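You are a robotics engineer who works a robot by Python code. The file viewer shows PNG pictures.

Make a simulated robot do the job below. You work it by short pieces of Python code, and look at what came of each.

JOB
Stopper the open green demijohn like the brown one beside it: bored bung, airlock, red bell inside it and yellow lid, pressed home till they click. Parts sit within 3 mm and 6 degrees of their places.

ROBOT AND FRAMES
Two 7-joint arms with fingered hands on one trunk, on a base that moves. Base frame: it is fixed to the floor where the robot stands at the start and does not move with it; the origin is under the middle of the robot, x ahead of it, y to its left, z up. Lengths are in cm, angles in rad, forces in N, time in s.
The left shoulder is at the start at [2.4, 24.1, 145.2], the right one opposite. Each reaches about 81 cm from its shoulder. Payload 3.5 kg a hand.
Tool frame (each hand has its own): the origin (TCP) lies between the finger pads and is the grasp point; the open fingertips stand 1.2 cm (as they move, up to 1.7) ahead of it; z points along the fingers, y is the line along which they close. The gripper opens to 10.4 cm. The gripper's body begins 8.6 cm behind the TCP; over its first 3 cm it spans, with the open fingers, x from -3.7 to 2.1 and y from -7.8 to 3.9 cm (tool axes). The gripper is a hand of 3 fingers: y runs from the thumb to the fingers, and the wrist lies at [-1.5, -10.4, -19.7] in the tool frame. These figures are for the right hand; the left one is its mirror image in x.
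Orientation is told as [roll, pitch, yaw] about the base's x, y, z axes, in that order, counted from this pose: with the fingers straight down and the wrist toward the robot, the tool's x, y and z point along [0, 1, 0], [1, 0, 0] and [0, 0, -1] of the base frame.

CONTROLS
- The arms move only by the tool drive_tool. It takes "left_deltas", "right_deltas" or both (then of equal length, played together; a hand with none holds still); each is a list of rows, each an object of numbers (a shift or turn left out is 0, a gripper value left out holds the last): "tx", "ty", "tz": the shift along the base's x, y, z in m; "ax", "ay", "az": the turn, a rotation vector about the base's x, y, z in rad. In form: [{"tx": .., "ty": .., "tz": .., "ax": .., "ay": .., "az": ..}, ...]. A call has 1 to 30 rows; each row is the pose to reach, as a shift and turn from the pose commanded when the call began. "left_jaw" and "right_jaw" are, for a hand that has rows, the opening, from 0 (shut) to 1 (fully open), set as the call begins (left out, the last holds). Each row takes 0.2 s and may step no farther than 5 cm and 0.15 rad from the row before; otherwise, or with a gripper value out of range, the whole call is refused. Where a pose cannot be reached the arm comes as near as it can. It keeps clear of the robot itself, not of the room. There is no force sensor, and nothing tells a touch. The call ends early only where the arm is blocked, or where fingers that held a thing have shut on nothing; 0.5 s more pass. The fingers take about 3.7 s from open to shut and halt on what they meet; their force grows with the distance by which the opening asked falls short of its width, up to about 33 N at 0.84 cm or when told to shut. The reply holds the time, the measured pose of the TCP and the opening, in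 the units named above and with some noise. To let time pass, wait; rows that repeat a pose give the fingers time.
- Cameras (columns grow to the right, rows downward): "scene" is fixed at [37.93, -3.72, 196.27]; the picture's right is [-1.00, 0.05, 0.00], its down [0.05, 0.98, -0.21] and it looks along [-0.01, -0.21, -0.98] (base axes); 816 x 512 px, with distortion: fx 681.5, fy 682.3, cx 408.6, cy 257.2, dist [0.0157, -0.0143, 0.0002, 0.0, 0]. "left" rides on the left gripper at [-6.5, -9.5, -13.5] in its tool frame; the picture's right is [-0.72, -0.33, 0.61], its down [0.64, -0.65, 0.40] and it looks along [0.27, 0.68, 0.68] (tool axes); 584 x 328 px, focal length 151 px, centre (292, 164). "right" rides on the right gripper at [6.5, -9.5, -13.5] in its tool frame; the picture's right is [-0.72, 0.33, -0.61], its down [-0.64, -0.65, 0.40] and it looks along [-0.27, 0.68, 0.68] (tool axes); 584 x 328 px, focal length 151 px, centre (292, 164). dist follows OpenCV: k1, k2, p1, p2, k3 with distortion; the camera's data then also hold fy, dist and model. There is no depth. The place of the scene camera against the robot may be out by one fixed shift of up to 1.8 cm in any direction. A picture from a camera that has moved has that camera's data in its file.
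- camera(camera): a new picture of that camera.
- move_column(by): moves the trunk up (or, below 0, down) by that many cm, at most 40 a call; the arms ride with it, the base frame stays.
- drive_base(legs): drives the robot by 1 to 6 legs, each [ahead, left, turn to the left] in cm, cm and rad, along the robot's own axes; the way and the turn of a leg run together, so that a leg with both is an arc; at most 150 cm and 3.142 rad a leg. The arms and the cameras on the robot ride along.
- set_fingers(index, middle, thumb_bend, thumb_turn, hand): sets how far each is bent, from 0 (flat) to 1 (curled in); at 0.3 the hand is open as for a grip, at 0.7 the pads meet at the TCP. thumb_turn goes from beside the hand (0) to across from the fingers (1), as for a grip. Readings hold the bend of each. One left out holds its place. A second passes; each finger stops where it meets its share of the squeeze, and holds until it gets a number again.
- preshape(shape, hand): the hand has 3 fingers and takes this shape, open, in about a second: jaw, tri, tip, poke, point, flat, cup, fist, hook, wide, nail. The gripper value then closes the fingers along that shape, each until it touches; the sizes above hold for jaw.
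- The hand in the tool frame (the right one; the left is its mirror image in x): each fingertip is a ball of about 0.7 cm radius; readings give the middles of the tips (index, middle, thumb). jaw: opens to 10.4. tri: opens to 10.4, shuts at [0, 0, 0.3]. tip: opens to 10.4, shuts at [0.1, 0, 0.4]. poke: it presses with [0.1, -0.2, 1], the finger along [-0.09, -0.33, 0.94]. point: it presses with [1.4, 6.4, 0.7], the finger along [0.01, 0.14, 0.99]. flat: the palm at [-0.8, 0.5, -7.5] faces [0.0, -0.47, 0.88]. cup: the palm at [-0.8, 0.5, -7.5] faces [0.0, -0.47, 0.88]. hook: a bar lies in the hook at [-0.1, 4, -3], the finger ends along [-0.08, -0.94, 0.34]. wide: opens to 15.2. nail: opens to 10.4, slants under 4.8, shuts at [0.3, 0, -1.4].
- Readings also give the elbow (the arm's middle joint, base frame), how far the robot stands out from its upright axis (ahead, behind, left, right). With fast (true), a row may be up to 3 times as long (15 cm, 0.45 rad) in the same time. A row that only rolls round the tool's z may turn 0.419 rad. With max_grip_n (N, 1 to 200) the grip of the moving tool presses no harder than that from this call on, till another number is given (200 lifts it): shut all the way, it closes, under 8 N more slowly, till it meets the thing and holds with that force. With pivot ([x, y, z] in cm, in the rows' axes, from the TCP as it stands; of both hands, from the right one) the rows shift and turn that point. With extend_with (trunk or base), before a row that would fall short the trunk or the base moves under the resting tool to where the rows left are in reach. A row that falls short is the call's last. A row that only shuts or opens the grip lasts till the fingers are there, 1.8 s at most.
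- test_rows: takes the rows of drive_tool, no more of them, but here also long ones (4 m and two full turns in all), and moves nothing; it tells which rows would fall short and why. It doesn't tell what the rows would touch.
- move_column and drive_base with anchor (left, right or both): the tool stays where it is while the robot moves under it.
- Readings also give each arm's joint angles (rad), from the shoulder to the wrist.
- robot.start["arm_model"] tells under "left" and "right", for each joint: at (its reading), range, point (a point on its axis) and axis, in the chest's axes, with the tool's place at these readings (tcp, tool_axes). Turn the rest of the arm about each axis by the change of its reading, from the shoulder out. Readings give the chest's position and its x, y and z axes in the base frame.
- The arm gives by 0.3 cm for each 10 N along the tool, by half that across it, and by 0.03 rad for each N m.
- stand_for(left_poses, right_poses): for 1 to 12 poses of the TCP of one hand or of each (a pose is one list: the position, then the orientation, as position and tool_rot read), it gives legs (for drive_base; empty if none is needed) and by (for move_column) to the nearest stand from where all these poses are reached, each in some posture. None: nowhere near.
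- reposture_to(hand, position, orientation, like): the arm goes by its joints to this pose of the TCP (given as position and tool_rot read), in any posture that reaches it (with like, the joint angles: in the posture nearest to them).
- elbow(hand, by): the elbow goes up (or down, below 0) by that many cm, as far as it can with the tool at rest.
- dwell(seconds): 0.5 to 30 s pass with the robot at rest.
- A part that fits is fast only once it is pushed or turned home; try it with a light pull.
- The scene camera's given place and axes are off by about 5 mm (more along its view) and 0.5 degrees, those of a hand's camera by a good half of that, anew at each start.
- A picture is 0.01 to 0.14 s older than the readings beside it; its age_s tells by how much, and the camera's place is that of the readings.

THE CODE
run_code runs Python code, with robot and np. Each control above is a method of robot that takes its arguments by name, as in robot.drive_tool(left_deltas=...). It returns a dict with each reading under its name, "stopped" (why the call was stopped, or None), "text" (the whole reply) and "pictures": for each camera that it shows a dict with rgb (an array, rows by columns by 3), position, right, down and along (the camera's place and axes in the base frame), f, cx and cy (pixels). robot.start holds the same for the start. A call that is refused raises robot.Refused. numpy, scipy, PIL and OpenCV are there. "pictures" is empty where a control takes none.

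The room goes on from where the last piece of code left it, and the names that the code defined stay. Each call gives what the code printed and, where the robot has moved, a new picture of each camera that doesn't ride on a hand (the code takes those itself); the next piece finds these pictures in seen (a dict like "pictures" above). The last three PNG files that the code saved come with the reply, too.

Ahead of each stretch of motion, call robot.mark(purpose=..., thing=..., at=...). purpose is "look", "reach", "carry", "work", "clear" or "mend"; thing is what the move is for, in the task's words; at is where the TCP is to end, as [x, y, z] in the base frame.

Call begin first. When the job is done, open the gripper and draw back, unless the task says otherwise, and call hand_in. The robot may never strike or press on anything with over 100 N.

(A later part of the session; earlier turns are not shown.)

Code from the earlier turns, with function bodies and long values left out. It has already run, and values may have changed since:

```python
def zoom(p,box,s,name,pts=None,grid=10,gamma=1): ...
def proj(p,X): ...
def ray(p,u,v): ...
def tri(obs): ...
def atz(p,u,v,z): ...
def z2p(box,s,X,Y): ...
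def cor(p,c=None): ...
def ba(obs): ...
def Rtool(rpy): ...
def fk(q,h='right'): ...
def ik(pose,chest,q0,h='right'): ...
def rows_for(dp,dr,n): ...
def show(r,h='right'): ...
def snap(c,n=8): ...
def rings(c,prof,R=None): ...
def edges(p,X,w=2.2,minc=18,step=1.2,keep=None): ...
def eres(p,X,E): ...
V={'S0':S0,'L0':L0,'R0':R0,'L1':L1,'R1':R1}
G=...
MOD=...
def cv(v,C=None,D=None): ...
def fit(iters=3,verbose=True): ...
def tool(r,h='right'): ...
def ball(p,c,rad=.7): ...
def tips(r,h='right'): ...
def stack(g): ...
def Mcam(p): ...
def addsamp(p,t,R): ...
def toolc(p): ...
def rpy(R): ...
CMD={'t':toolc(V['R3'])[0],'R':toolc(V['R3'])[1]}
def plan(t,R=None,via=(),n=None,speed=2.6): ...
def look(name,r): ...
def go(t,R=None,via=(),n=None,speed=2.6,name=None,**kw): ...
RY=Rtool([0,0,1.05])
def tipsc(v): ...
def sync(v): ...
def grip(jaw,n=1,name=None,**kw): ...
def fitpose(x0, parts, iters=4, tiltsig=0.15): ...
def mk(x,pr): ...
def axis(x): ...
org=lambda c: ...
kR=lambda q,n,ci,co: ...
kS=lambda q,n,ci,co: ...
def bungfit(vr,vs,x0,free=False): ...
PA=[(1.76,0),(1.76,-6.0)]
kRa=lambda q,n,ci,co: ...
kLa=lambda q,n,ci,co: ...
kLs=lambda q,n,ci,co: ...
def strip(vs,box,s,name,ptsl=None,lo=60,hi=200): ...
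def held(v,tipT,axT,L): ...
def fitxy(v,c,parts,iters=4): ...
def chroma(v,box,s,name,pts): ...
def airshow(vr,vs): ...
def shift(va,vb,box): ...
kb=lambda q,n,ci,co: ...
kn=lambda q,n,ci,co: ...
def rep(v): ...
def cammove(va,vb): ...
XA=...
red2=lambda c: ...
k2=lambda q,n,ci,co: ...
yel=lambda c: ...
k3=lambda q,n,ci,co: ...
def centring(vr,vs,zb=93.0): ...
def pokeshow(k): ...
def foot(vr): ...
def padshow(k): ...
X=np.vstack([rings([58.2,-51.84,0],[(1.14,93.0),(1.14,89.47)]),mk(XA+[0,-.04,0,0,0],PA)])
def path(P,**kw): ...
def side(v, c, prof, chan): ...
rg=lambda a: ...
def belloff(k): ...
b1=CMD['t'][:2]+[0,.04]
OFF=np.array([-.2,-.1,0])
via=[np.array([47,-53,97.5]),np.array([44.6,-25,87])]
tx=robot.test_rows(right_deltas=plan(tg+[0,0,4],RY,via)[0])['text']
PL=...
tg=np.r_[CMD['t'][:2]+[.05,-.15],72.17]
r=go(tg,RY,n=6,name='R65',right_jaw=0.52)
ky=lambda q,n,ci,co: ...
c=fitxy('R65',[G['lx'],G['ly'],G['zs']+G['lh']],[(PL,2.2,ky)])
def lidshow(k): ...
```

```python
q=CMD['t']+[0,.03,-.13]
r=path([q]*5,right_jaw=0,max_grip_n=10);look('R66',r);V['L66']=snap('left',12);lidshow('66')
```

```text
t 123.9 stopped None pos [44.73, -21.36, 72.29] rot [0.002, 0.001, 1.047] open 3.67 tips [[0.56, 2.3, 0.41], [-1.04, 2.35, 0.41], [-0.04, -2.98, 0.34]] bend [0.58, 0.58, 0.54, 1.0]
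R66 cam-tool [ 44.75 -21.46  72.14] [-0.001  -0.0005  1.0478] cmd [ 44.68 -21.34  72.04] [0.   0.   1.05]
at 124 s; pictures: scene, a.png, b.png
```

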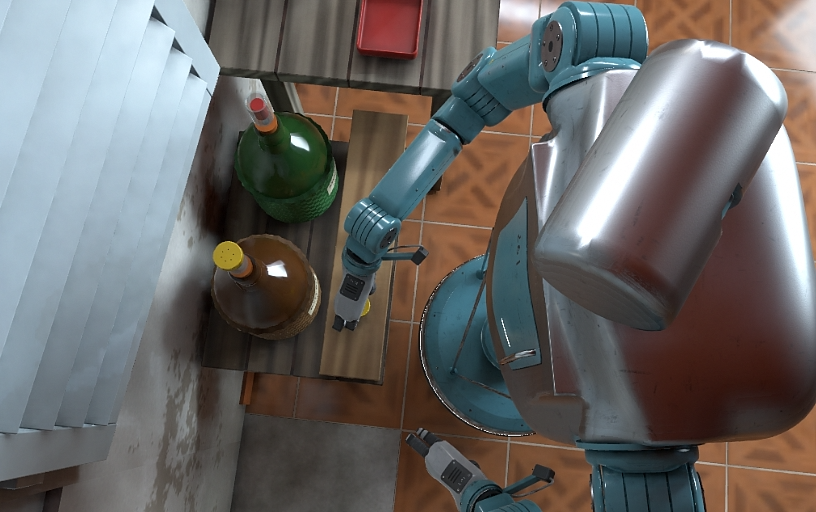

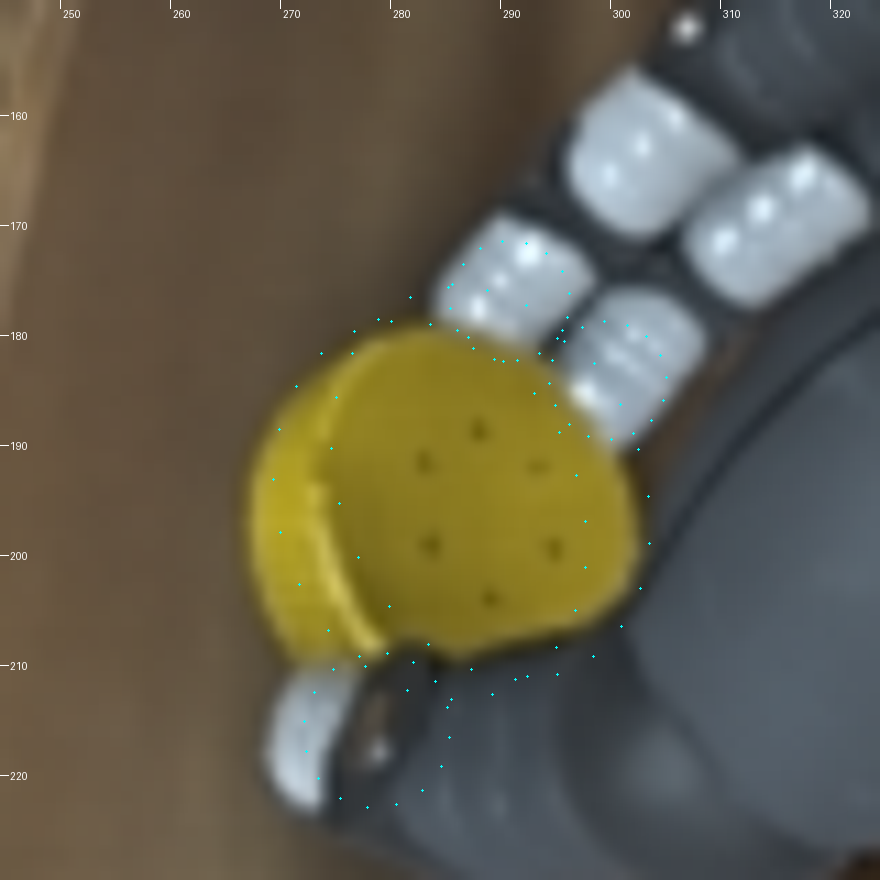

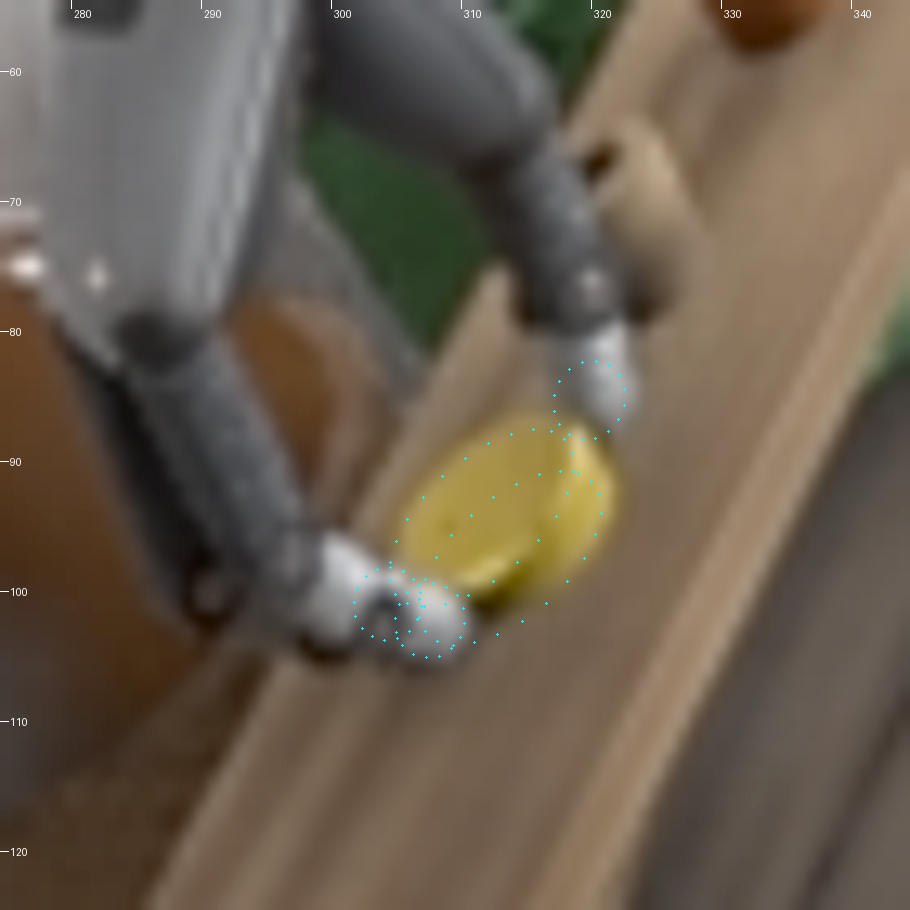

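```python
robot.mark(purpose='carry',thing='yellow lid',at=[58.1,-51.5,94.5])
r=go(CMD['t']+[0,0,3.2],RY,n=6,name='R67');V['L67']=snap('left',12)
t=toolc(V['R67'])[0]
kyR=lambda q,n,ci,co:yel(ci) and not yel(co) and not(q[0]>269 and q[1]>203)
kyL=lambda q,n,ci,co:yel(ci) and not yel(co) and co.sum()<400
xl=fitpose(np.r_[t+RY@[-.15,-.25,.2],0,0],[('R67',PL,2.2,kyR),('L67',PL,1.8,kyL)]);print(RY.T@(xl[:3]-t))
p=cv('R67');zoom(p,(245,150,325,230),11,'a.png',pts=proj(p,mk(xl,PL))[::4])
p=cv('L67');zoom(p,(270,40,340,110),13,'b.png',pts=proj(p,mk(xl,PL))[::4],gamma=.7)
```

```text
t 125.4 stopped None pos [44.91, -21.26, 75.13] rot [0.0, 0.001, 1.047] open 3.41 tips [[0.56, 2.3, 0.41], [-1.22, 2.34, 0.34], [0.05, -2.89, 0.33]] bend [0.58, 0.57, 0.55, 1.0]
R67 cam-tool [ 44.9  -21.45  75.31] [-0.0033  0.0002  1.0486] cmd [ 44.68 -21.34  75.24] [0.   0.   1.05]
pose [ 44.83 -21.83  74.98] tilt deg [ 0.2 -3.2] sd [0.051 0.024 0.033 0.023 0.03 ] [(30, 0.29), (12, 0.3)]
[-0.1334142  -0.35999135  0.3336605 ]
at 125 s; pictures: scene, a.png, b.png
```

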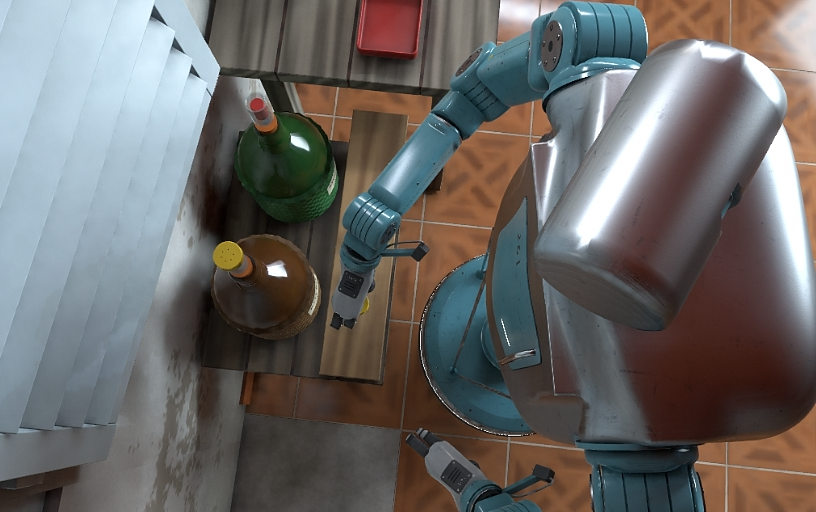

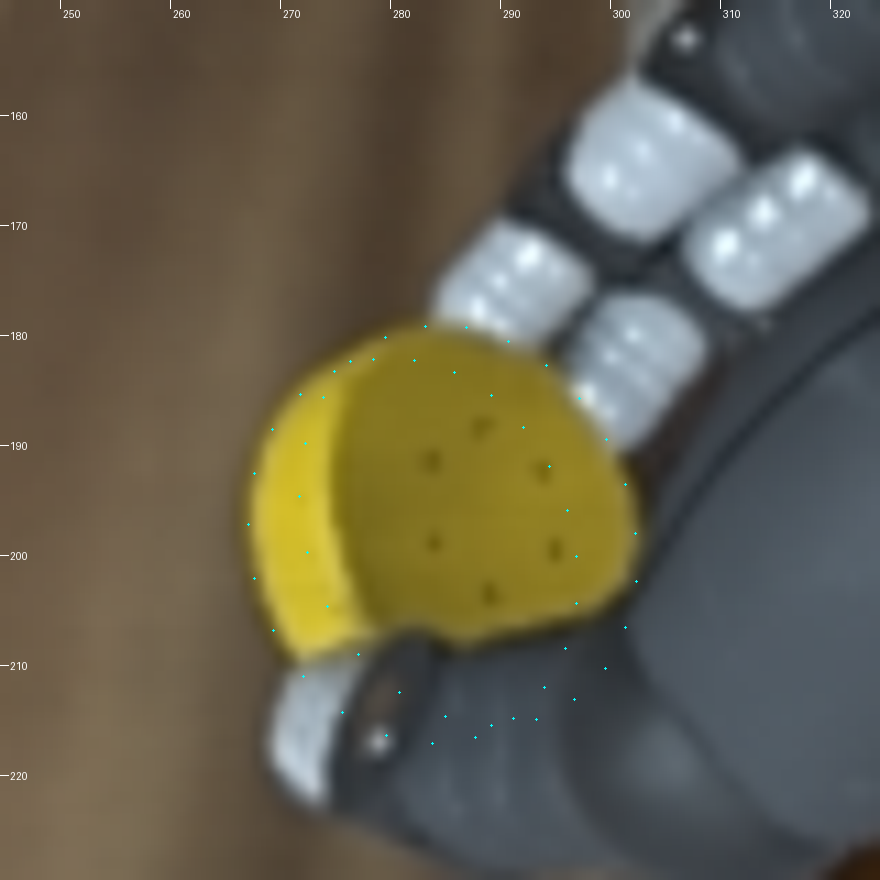

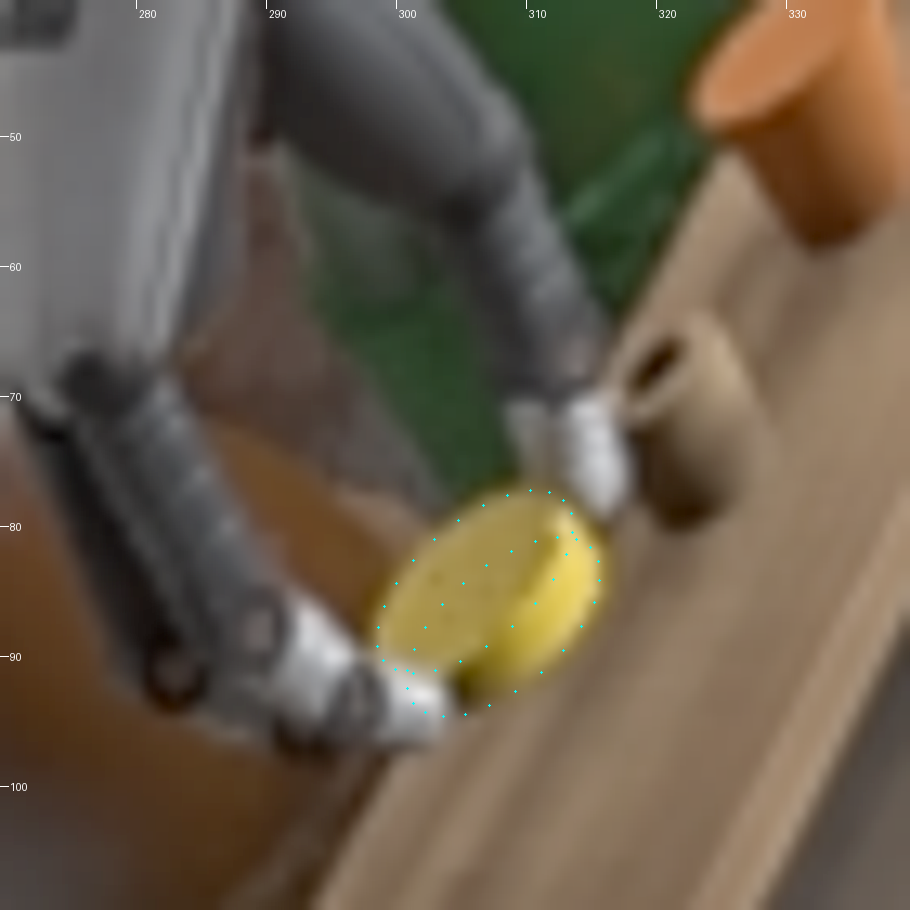

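```python
LT=np.array([-.14,-.35,.25])
tg=np.r_[58.2,-51.8,96.55]-RY@LT-[.13,-.03,0]
via=[CMD['t']+[0,0,5],np.array([45.5,-26,91]),np.array([51,-43,98]),np.array([55.5,-48.5,97.6])]
tx=robot.test_rows(right_deltas=plan(tg,RY,via)[0])['text'];print(tx[:30])
def lidfit(k,x0,tiltsig=.02):
    kS2=lambda q,n,ci,co:yel(ci) and not yel(co) and n[0]>.3
    x=fitpose(x0,[('R'+k,PL,2.2,kyR),('S'+k,PL,1.8,kS2)],tiltsig=tiltsig);t,R=toolc(V['R'+k]);print('lid in tool',(R.T@(x[:3]-t)).round(2))
    X=np.vstack([mk(x,PL),mk(XA,PA)])
    p=cv('R'+k);zoom(p,(232,160,317,232),12,'a.png',pts=proj(p,X)[::6])
    p=cv('S'+k);zoom(p,(228,72,286,138),15,'b.png',pts=proj(p,X)[::6]);return x
if tx.startswith('every'):
    r=go(tg,RY,via,name='R68',speed=2.3);V['S68']=snap('scene',16);V['R68']=snap('right',16)
    xl=lidfit('68',np.r_[toolc(V['R68'])[0]+RY@LT,0,0]);print('lid shift in hand px',shift('R66','R68',(279,184,299,206)))
    for v in ['R68','S68']:print(v,'bung',side(v,[58.2,-51.8,86.3],[(1.9,0),(1.87,-.25)],rg)[:2])
    foot('R68')
```

```text
every row is in reach
right fi
t 129.9 stopped None pos [58.18, -51.5, 96.86] rot [0.002, 0.001, 1.047] open 3.43 tips [[0.51, 2.26, 0.41], [-1.09, 2.25, 0.35], [0.05, -2.89, 0.33]] bend [0.58, 0.58, 0.55, 1.0]
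R68 cam-tool [ 58.14 -51.47  96.85] [ 0.002  -0.0001  1.0492] cmd [ 58.12 -51.4   96.8 ] [0.   0.   1.05]
pose [ 58.13 -51.86  96.53] tilt deg [-0.3  0.1] sd [0.017 0.015 0.026 0.014 0.009] [(58, 0.29), (19, 0.3)]
lid in tool [-0.19 -0.35  0.32]
lid shift in hand px [ 0.23 -0.02]
R68 bung (array([-0.41,  0.91]), array([0.093, 2.051]))
S68 bung (array([0.92, 0.4 ]), array([0.017, 1.955]))
R68 bell foot [ 58.15 -51.85] cup [ 58.16 -51.78] off [-0.01 -0.07]
at 130 s; pictures: scene, a.png, b.png
```

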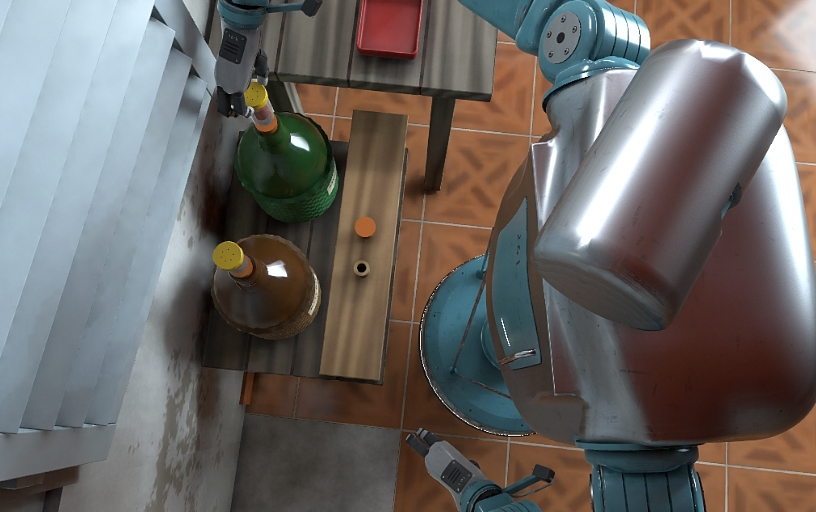

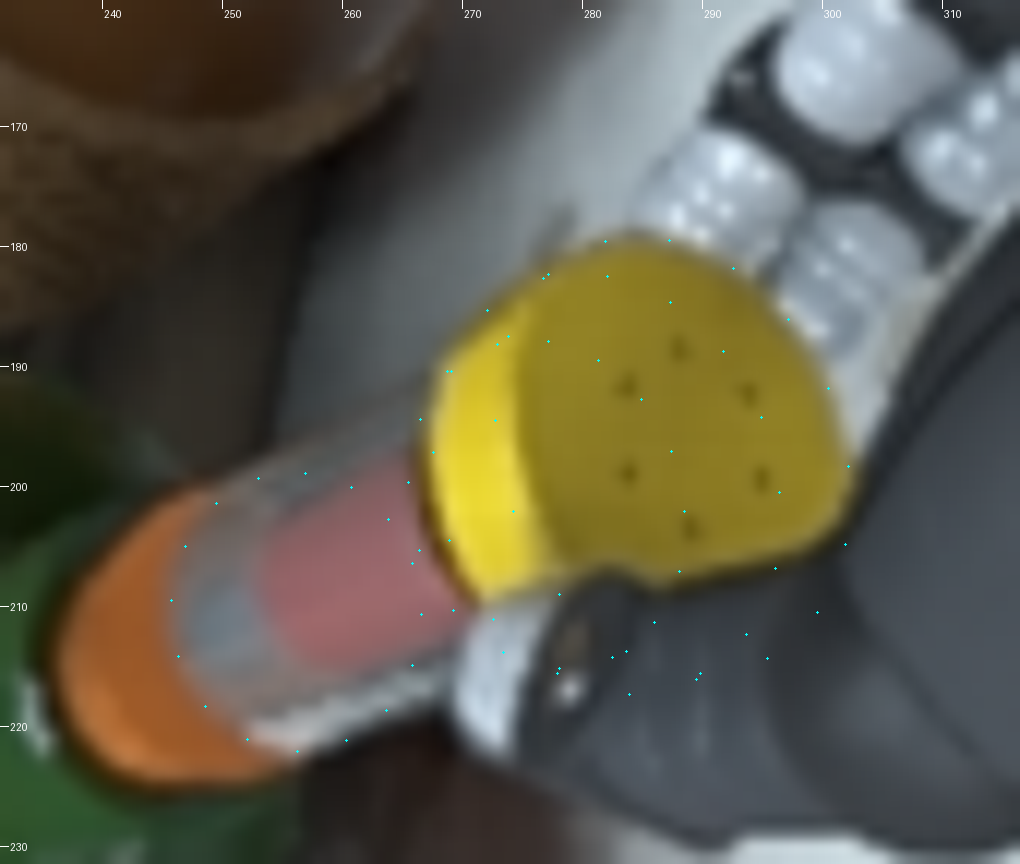

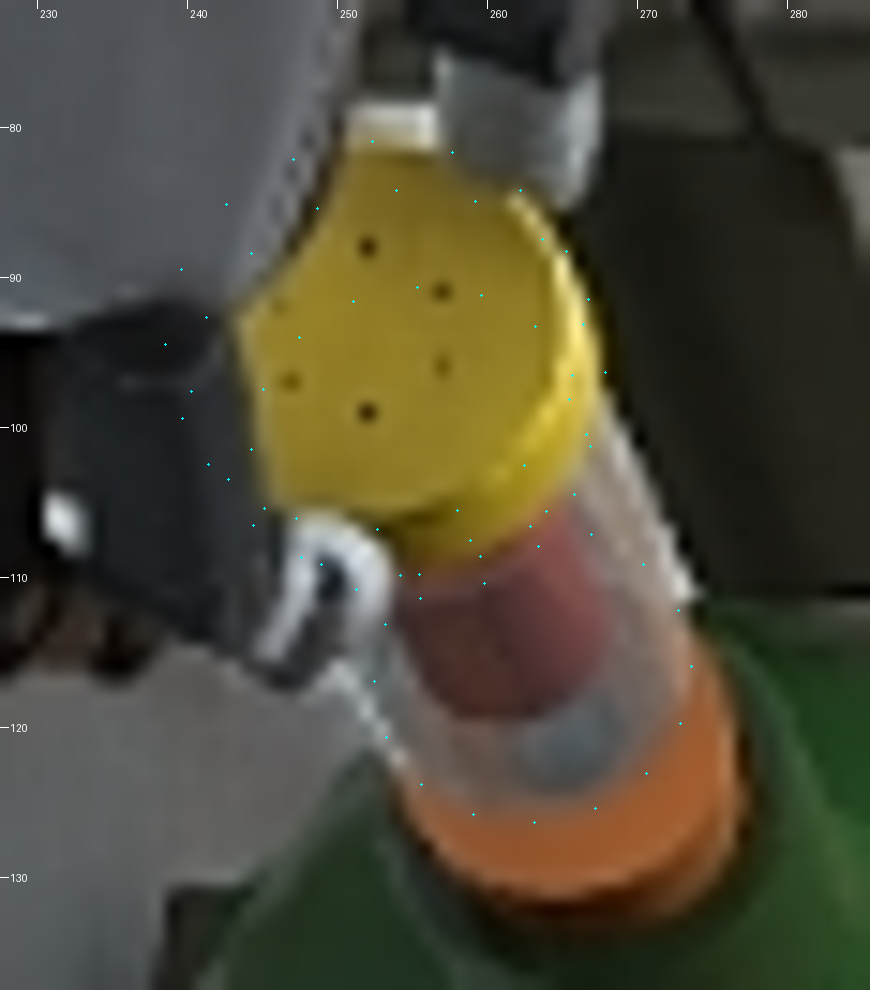

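```python
print(tri([(cv('S68'),251.8,93.75),(cv('R68'),288.8,195.6)]))
r=go(CMD['t']+[.01,.05,-1.1],RY,n=3,name='R69',max_grip_n=14);V['S69']=snap('scene',16);V['R69']=snap('right',16)
xl=lidfit('69',np.r_[xl[:3]+toolc(V['R69'])[0]-toolc(V['R68'])[0],0,0]);print('lid shift in hand px',shift('R66','R69',(279,184,299,206)));foot('R69')
```

```text
(array([ 58.16976707, -51.79460239,  96.6244573 ]), [array([0.3, 0.2]), array([0.4, 0.2])])
t 130.8 stopped None pos [58.34, -51.36, 95.6] rot [0.0, 0.001, 1.047] open 3.53 tips [[0.64, 2.26, 0.39], [-1.09, 2.25, 0.35], [-0.02, -2.79, 0.25]] bend [0.58, 0.58, 0.55, 1.0]
R69 cam-tool [ 58.27 -51.38  95.76] [ 0.0002 -0.0001  1.0492] cmd [ 58.13 -51.35  95.7 ] [0.   0.   1.05]
pose [ 58.26 -51.75  95.43] tilt deg [-0.5 -0.3] sd [0.016 0.014 0.027 0.014 0.01 ] [(57, 0.28), (21, 0.39)]
lid in tool [-0.18 -0.33  0.33]
lid shift in hand px [ 0.27 -0.02]
R69 bell foot [ 58.22 -51.82] cup [ 58.23 -51.77] off [-0.01 -0.05]
at 131 s; pictures: scene, a.png, b.png
```

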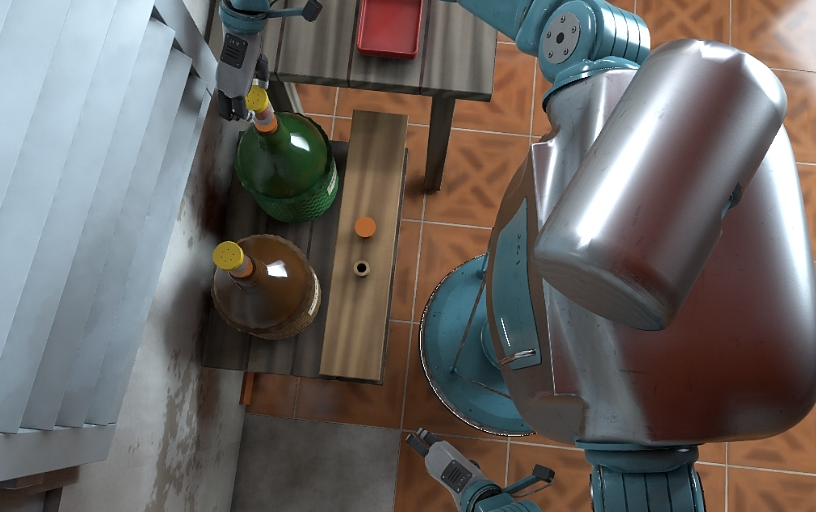

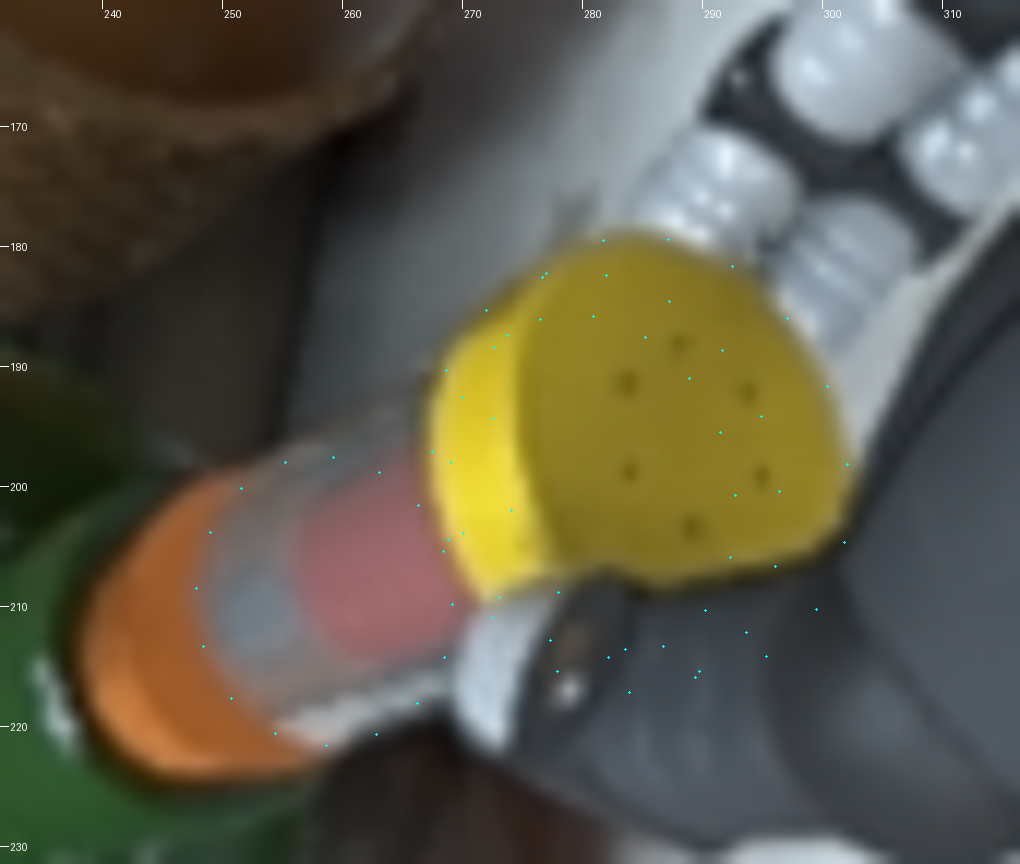

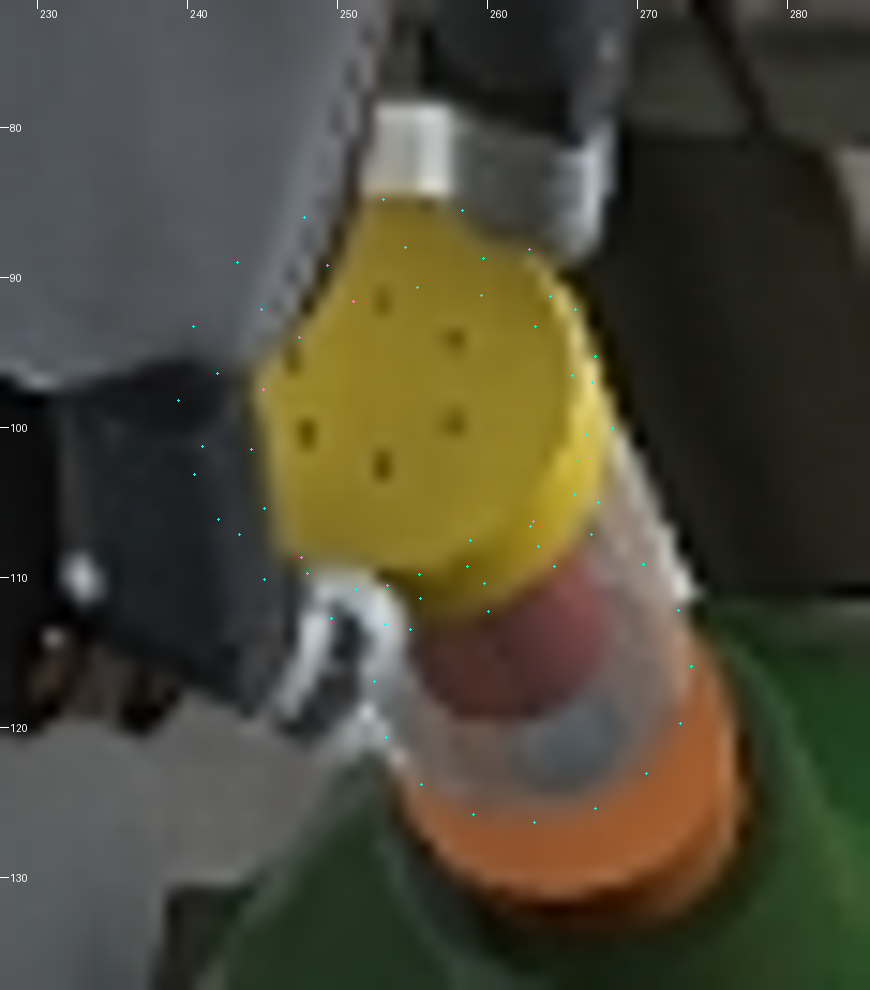

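```python
tg=np.r_[CMD['t'][:2]+[-.07,-.04],94.55]
r=go(tg,RY,via=[tg+[0,0,1.0]],n=5,name='R70');V['S70']=snap('scene',16);V['R70']=snap('right',16)
xl=lidfit('70',np.r_[xl[:3]+toolc(V['R70'])[0]-toolc(V['R69'])[0],0,0]);print('lid shift in hand px',shift('R66','R70',(279,184,299,206)));foot('R70')
print('bung',shift('S13','S70',(260,127,270,132)),'cup',shift('S64','S70',(263,118,275,127)))
```

```text
t 132.0 stopped None pos [58.21, -51.41, 94.74] rot [0.0, 0.001, 1.047] open 3.56 tips [[0.64, 2.26, 0.39], [-1.09, 2.25, 0.35], [0.01, -2.81, 0.32]] bend [0.58, 0.58, 0.55, 1.0]
R70 cam-tool [ 58.17 -51.3   94.74] [ 0.0003 -0.0004  1.0493] cmd [ 58.06 -51.39  94.55] [0.   0.   1.05]
pose [ 58.08 -51.74  94.57] tilt deg [-0.8  0.5] sd [0.016 0.013 0.025 0.014 0.01 ] [(57, 0.29), (18, 0.4)]
lid in tool [-0.14 -0.42  0.18]
lid shift in hand px [ 0.39 -0.03]
R70 bell foot [ 58.24 -51.71] cup [ 58.25 -51.65] off [-0.01 -0.06]
bung [0.08 0.06] cup [0.02 0.03]
at 132 s; pictures: scene, a.png, b.png
```

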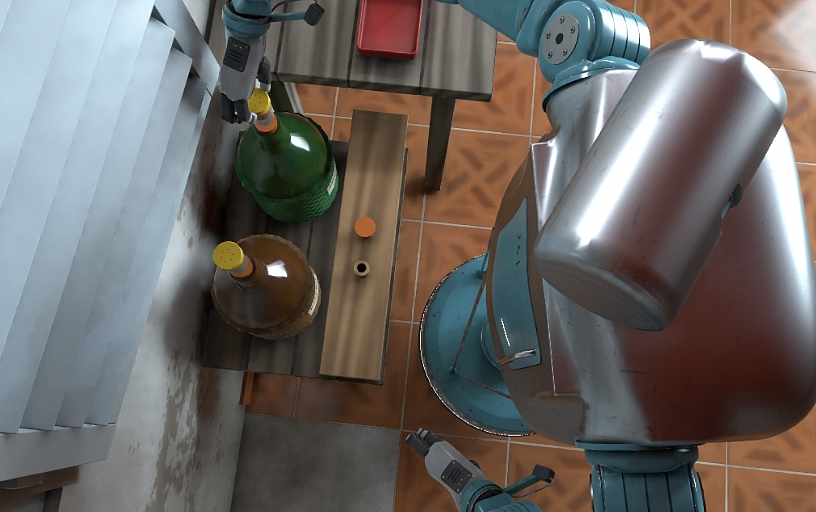

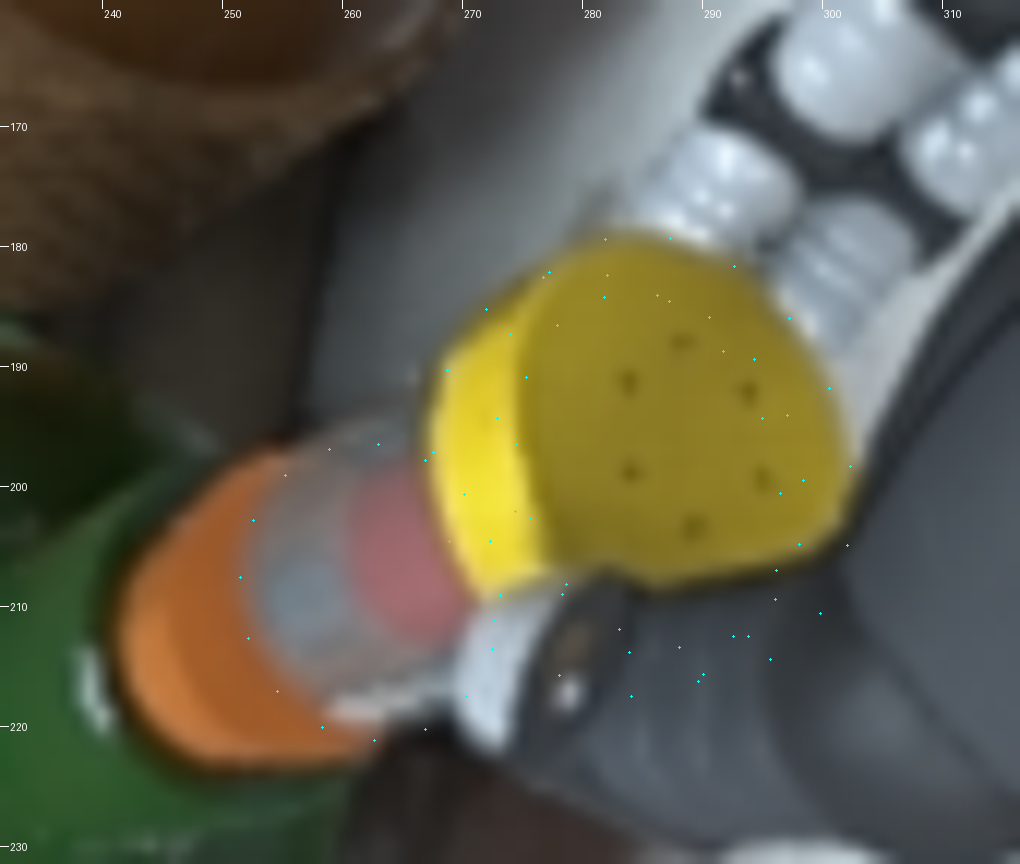

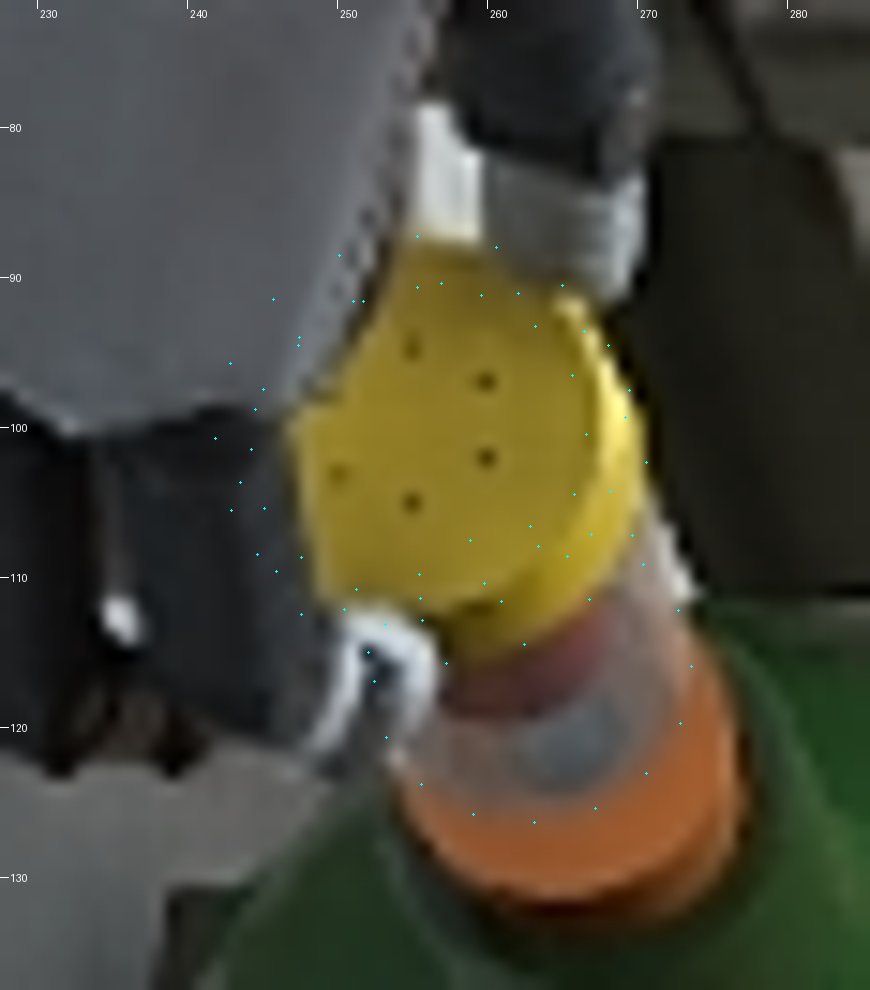

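```python
robot.mark(purpose='work',thing='yellow lid',at=[58.2,-51.4,94.6])
def lrep(k,ref='70'):
    print(k,'lid in scene',shift('S'+ref,'S'+k,(254,92,273,116)),'bung',shift('S13','S'+k,(260,127,270,132)),'cup',shift('S64','S'+k,(263,119,275,127)),'bell',shift('S64','S'+k,(257,117,265,121)),'lid in hand',shift('R66','R'+k,(279,184,299,206)))
r=go(CMD['t']+[0,-.14,-.62],RY,n=5,name='R71');V['S71']=snap('scene',16);V['R71']=snap('right',16);lrep('71');cammove('R70','R71')
z71=(toolc(V['R71'])[0][2]+r['right_position'][2])/2
r=go(np.r_[CMD['t'][:2]+[.02,.11],z71-.12],RY,n=4,name='R72');V['S72']=snap('scene',16);V['R72']=snap('right',16);lrep('72');cammove('R71','R72')
xl=lidfit('72',np.r_[58.15,-51.77,94.4,0,0])
```

```text
t 133.2 stopped None pos [58.19, -51.55, 94.54] rot [-0.005, -0.003, 1.049] open 3.57 tips [[0.64, 2.26, 0.39], [-1.1, 2.29, 0.28], [0.15, -2.84, 0.3]] bend [0.59, 0.58, 0.55, 1.0]
R71 cam-tool [ 58.2  -51.43  94.59] [-0.0038 -0.0049  1.0487] cmd [ 58.06 -51.53  93.93] [0.   0.   1.05]
71 lid in scene [-0.08 -0.11] bung [-0.15 -0.04] cup [-0.05 -0.04] bell [-0.02 -0.  ] lid in hand [ 1.27 -0.4 ]
R70 R71 TCP moved [ 0.01 -0.05 -0.14] [ 0.0013 -0.0053  0.0009] rms 0.1
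t 134.1 stopped None pos [58.17, -51.32, 94.69] rot [-0.001, 0.0, 1.047] open 3.52 tips [[0.51, 2.23, 0.39], [-1.07, 2.35, 0.44], [0.15, -2.84, 0.3]] bend [0.59, 0.58, 0.55, 1.0]
R72 cam-tool [ 58.29 -51.39  94.57] [-0.0019 -0.0004  1.0461] cmd [ 58.08 -51.42  94.45] [0.   0.   1.05]
72 lid in scene [-0.14  0.06] bung [-0.21  0.05] cup [-0.04  0.03] bell [-0.13  0.05] lid in hand [0.99 0.04]
R71 R72 TCP moved [-0.    0.04  0.11] [-0.0018  0.0032 -0.0014] rms 0.11
pose [ 58.29 -51.78  94.33] tilt deg [ 0.  -0.1] sd [0.015 0.013 0.023 0.013 0.009] [(57, 0.31), (20, 0.24)]
lid in tool [-0.19 -0.34  0.24]
at 134 s; pictures: scene, a.png, b.png
```

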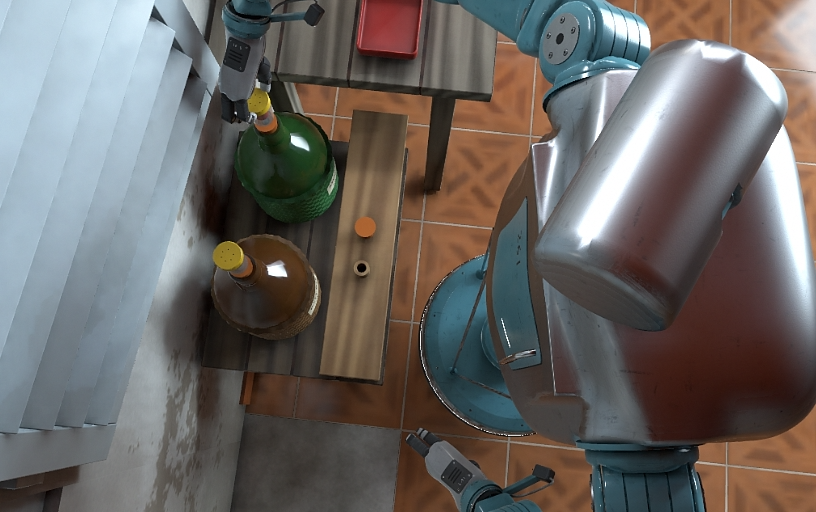

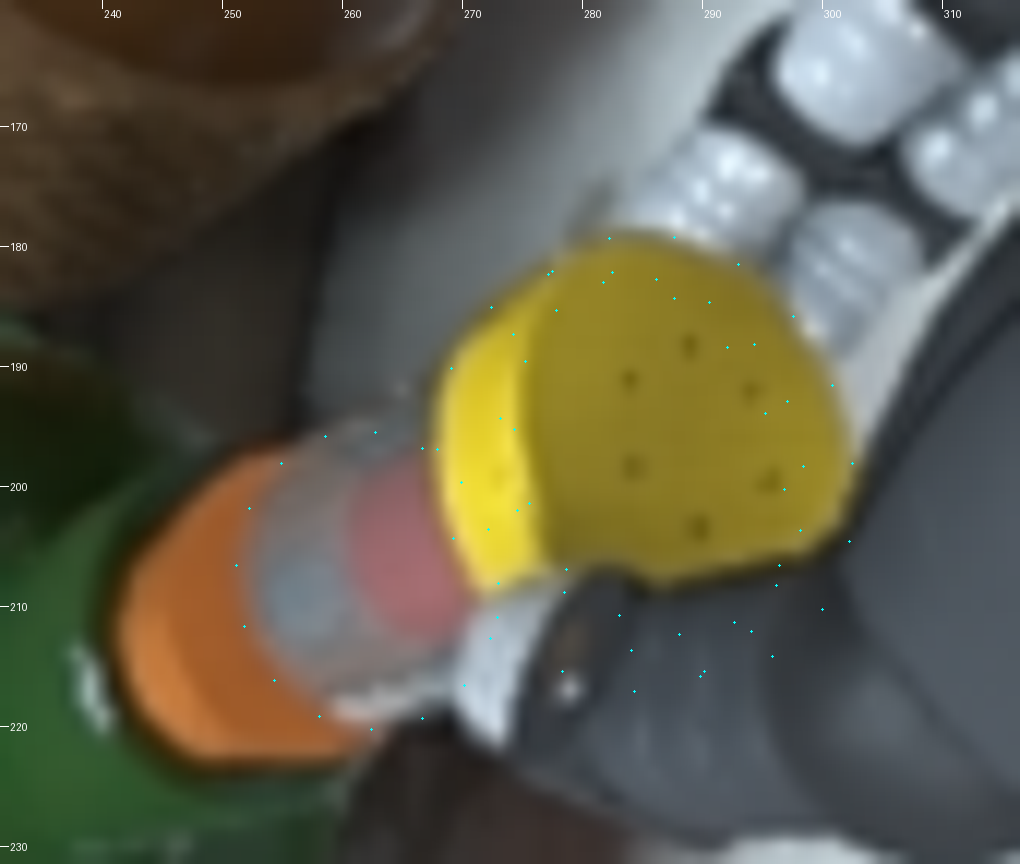

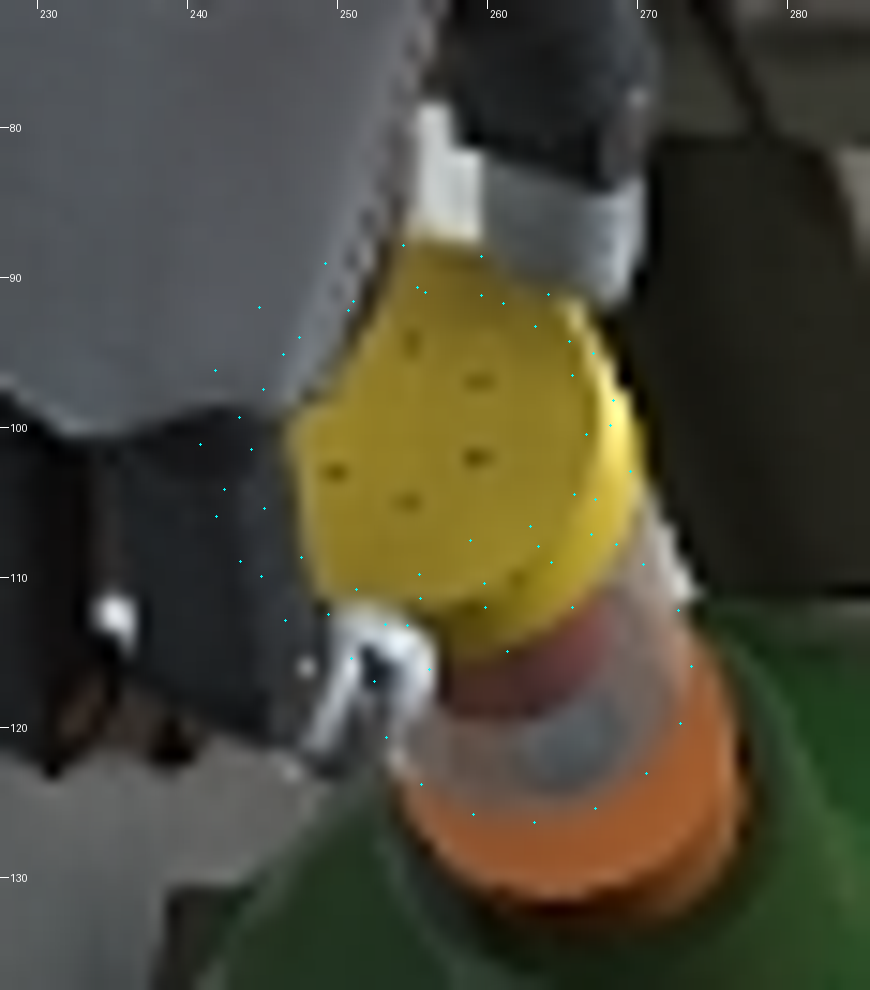

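```python
r=go(np.array([58.08,-51.37,94.84]),RY,n=7,name='R73',max_grip_n=4);V['S73']=snap('scene',16);V['R73']=snap('right',16);lrep('73');cammove('R72','R73')
```

```text
t 135.7 stopped None pos [58.07, -51.31, 94.81] rot [-0.001, 0.0, 1.047] open 3.35 tips [[0.66, 2.26, 0.4], [-1.07, 2.35, 0.44], [0.08, -2.87, 0.43]] bend [0.58, 0.58, 0.56, 1.0]
R73 cam-tool [ 58.18 -51.51  94.87] [-0.0007  0.001   1.0472] cmd [ 58.08 -51.37  94.84] [0.   0.   1.05]
73 lid in scene [-0.09 -0.19] bung [-0.21 -0.02] cup [-0.01 -0.03] bell [-0.01  0.07] lid in hand [ 0.09 -0.12]
R72 R73 TCP moved [-0.06  0.08  0.23] [-0.0039  0.0012 -0.0013] rms 0.17
at 136 s; pictures: scene
```

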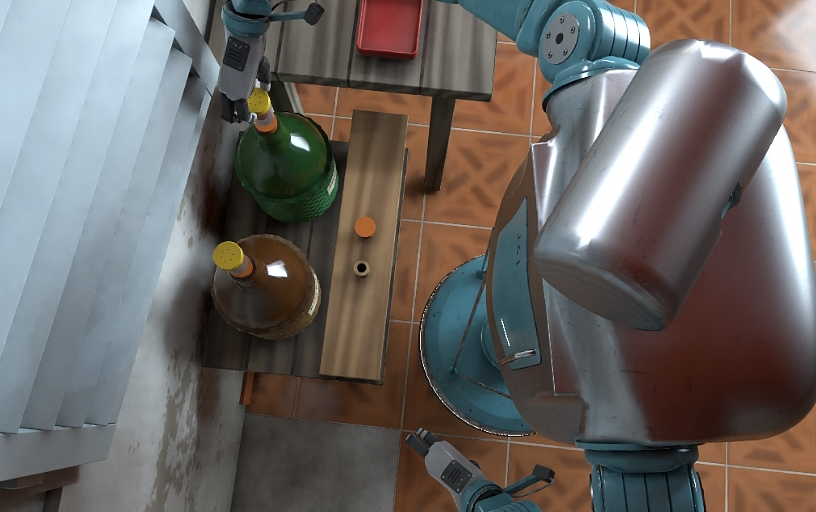

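```python
r=go(CMD['t']+[0,0,.13],RY,n=4,name='R74');V['S74']=snap('scene',16);V['R74']=snap('right',16);lrep('74');cammove('R73','R74')
strip(['S70','S72','S73','S74'],(238,82,285,138),12,'b.png',lo=10,hi=220);strip(['R70','R72','R73','R74'],(238,165,313,228),10,'a.png',lo=20,hi=220)
```

```text
t 136.7 stopped None pos [58.16, -51.45, 94.91] rot [-0.001, 0.0, 1.047] open 3.42 tips [[0.66, 2.26, 0.4], [-1.07, 2.35, 0.44], [0.08, -2.83, 0.36]] bend [0.57, 0.57, 0.55, 1.0]
R74 cam-tool [ 58.19 -51.39  94.98] [0.0001 0.0011 1.048 ] cmd [ 58.08 -51.37  94.97] [0.   0.   1.05]
74 lid in scene [-0.14 -0.3 ] bung [-0.19 -0.03] cup [-0.01  0.  ] bell [-0.11 -0.01] lid in hand [-0.25 -0.16]
R73 R74 TCP moved [ 0.04 -0.01  0.1 ] [0.0007 0.0006 0.0001] rms 0.15
at 137 s; pictures: scene, b.png, a.png
```

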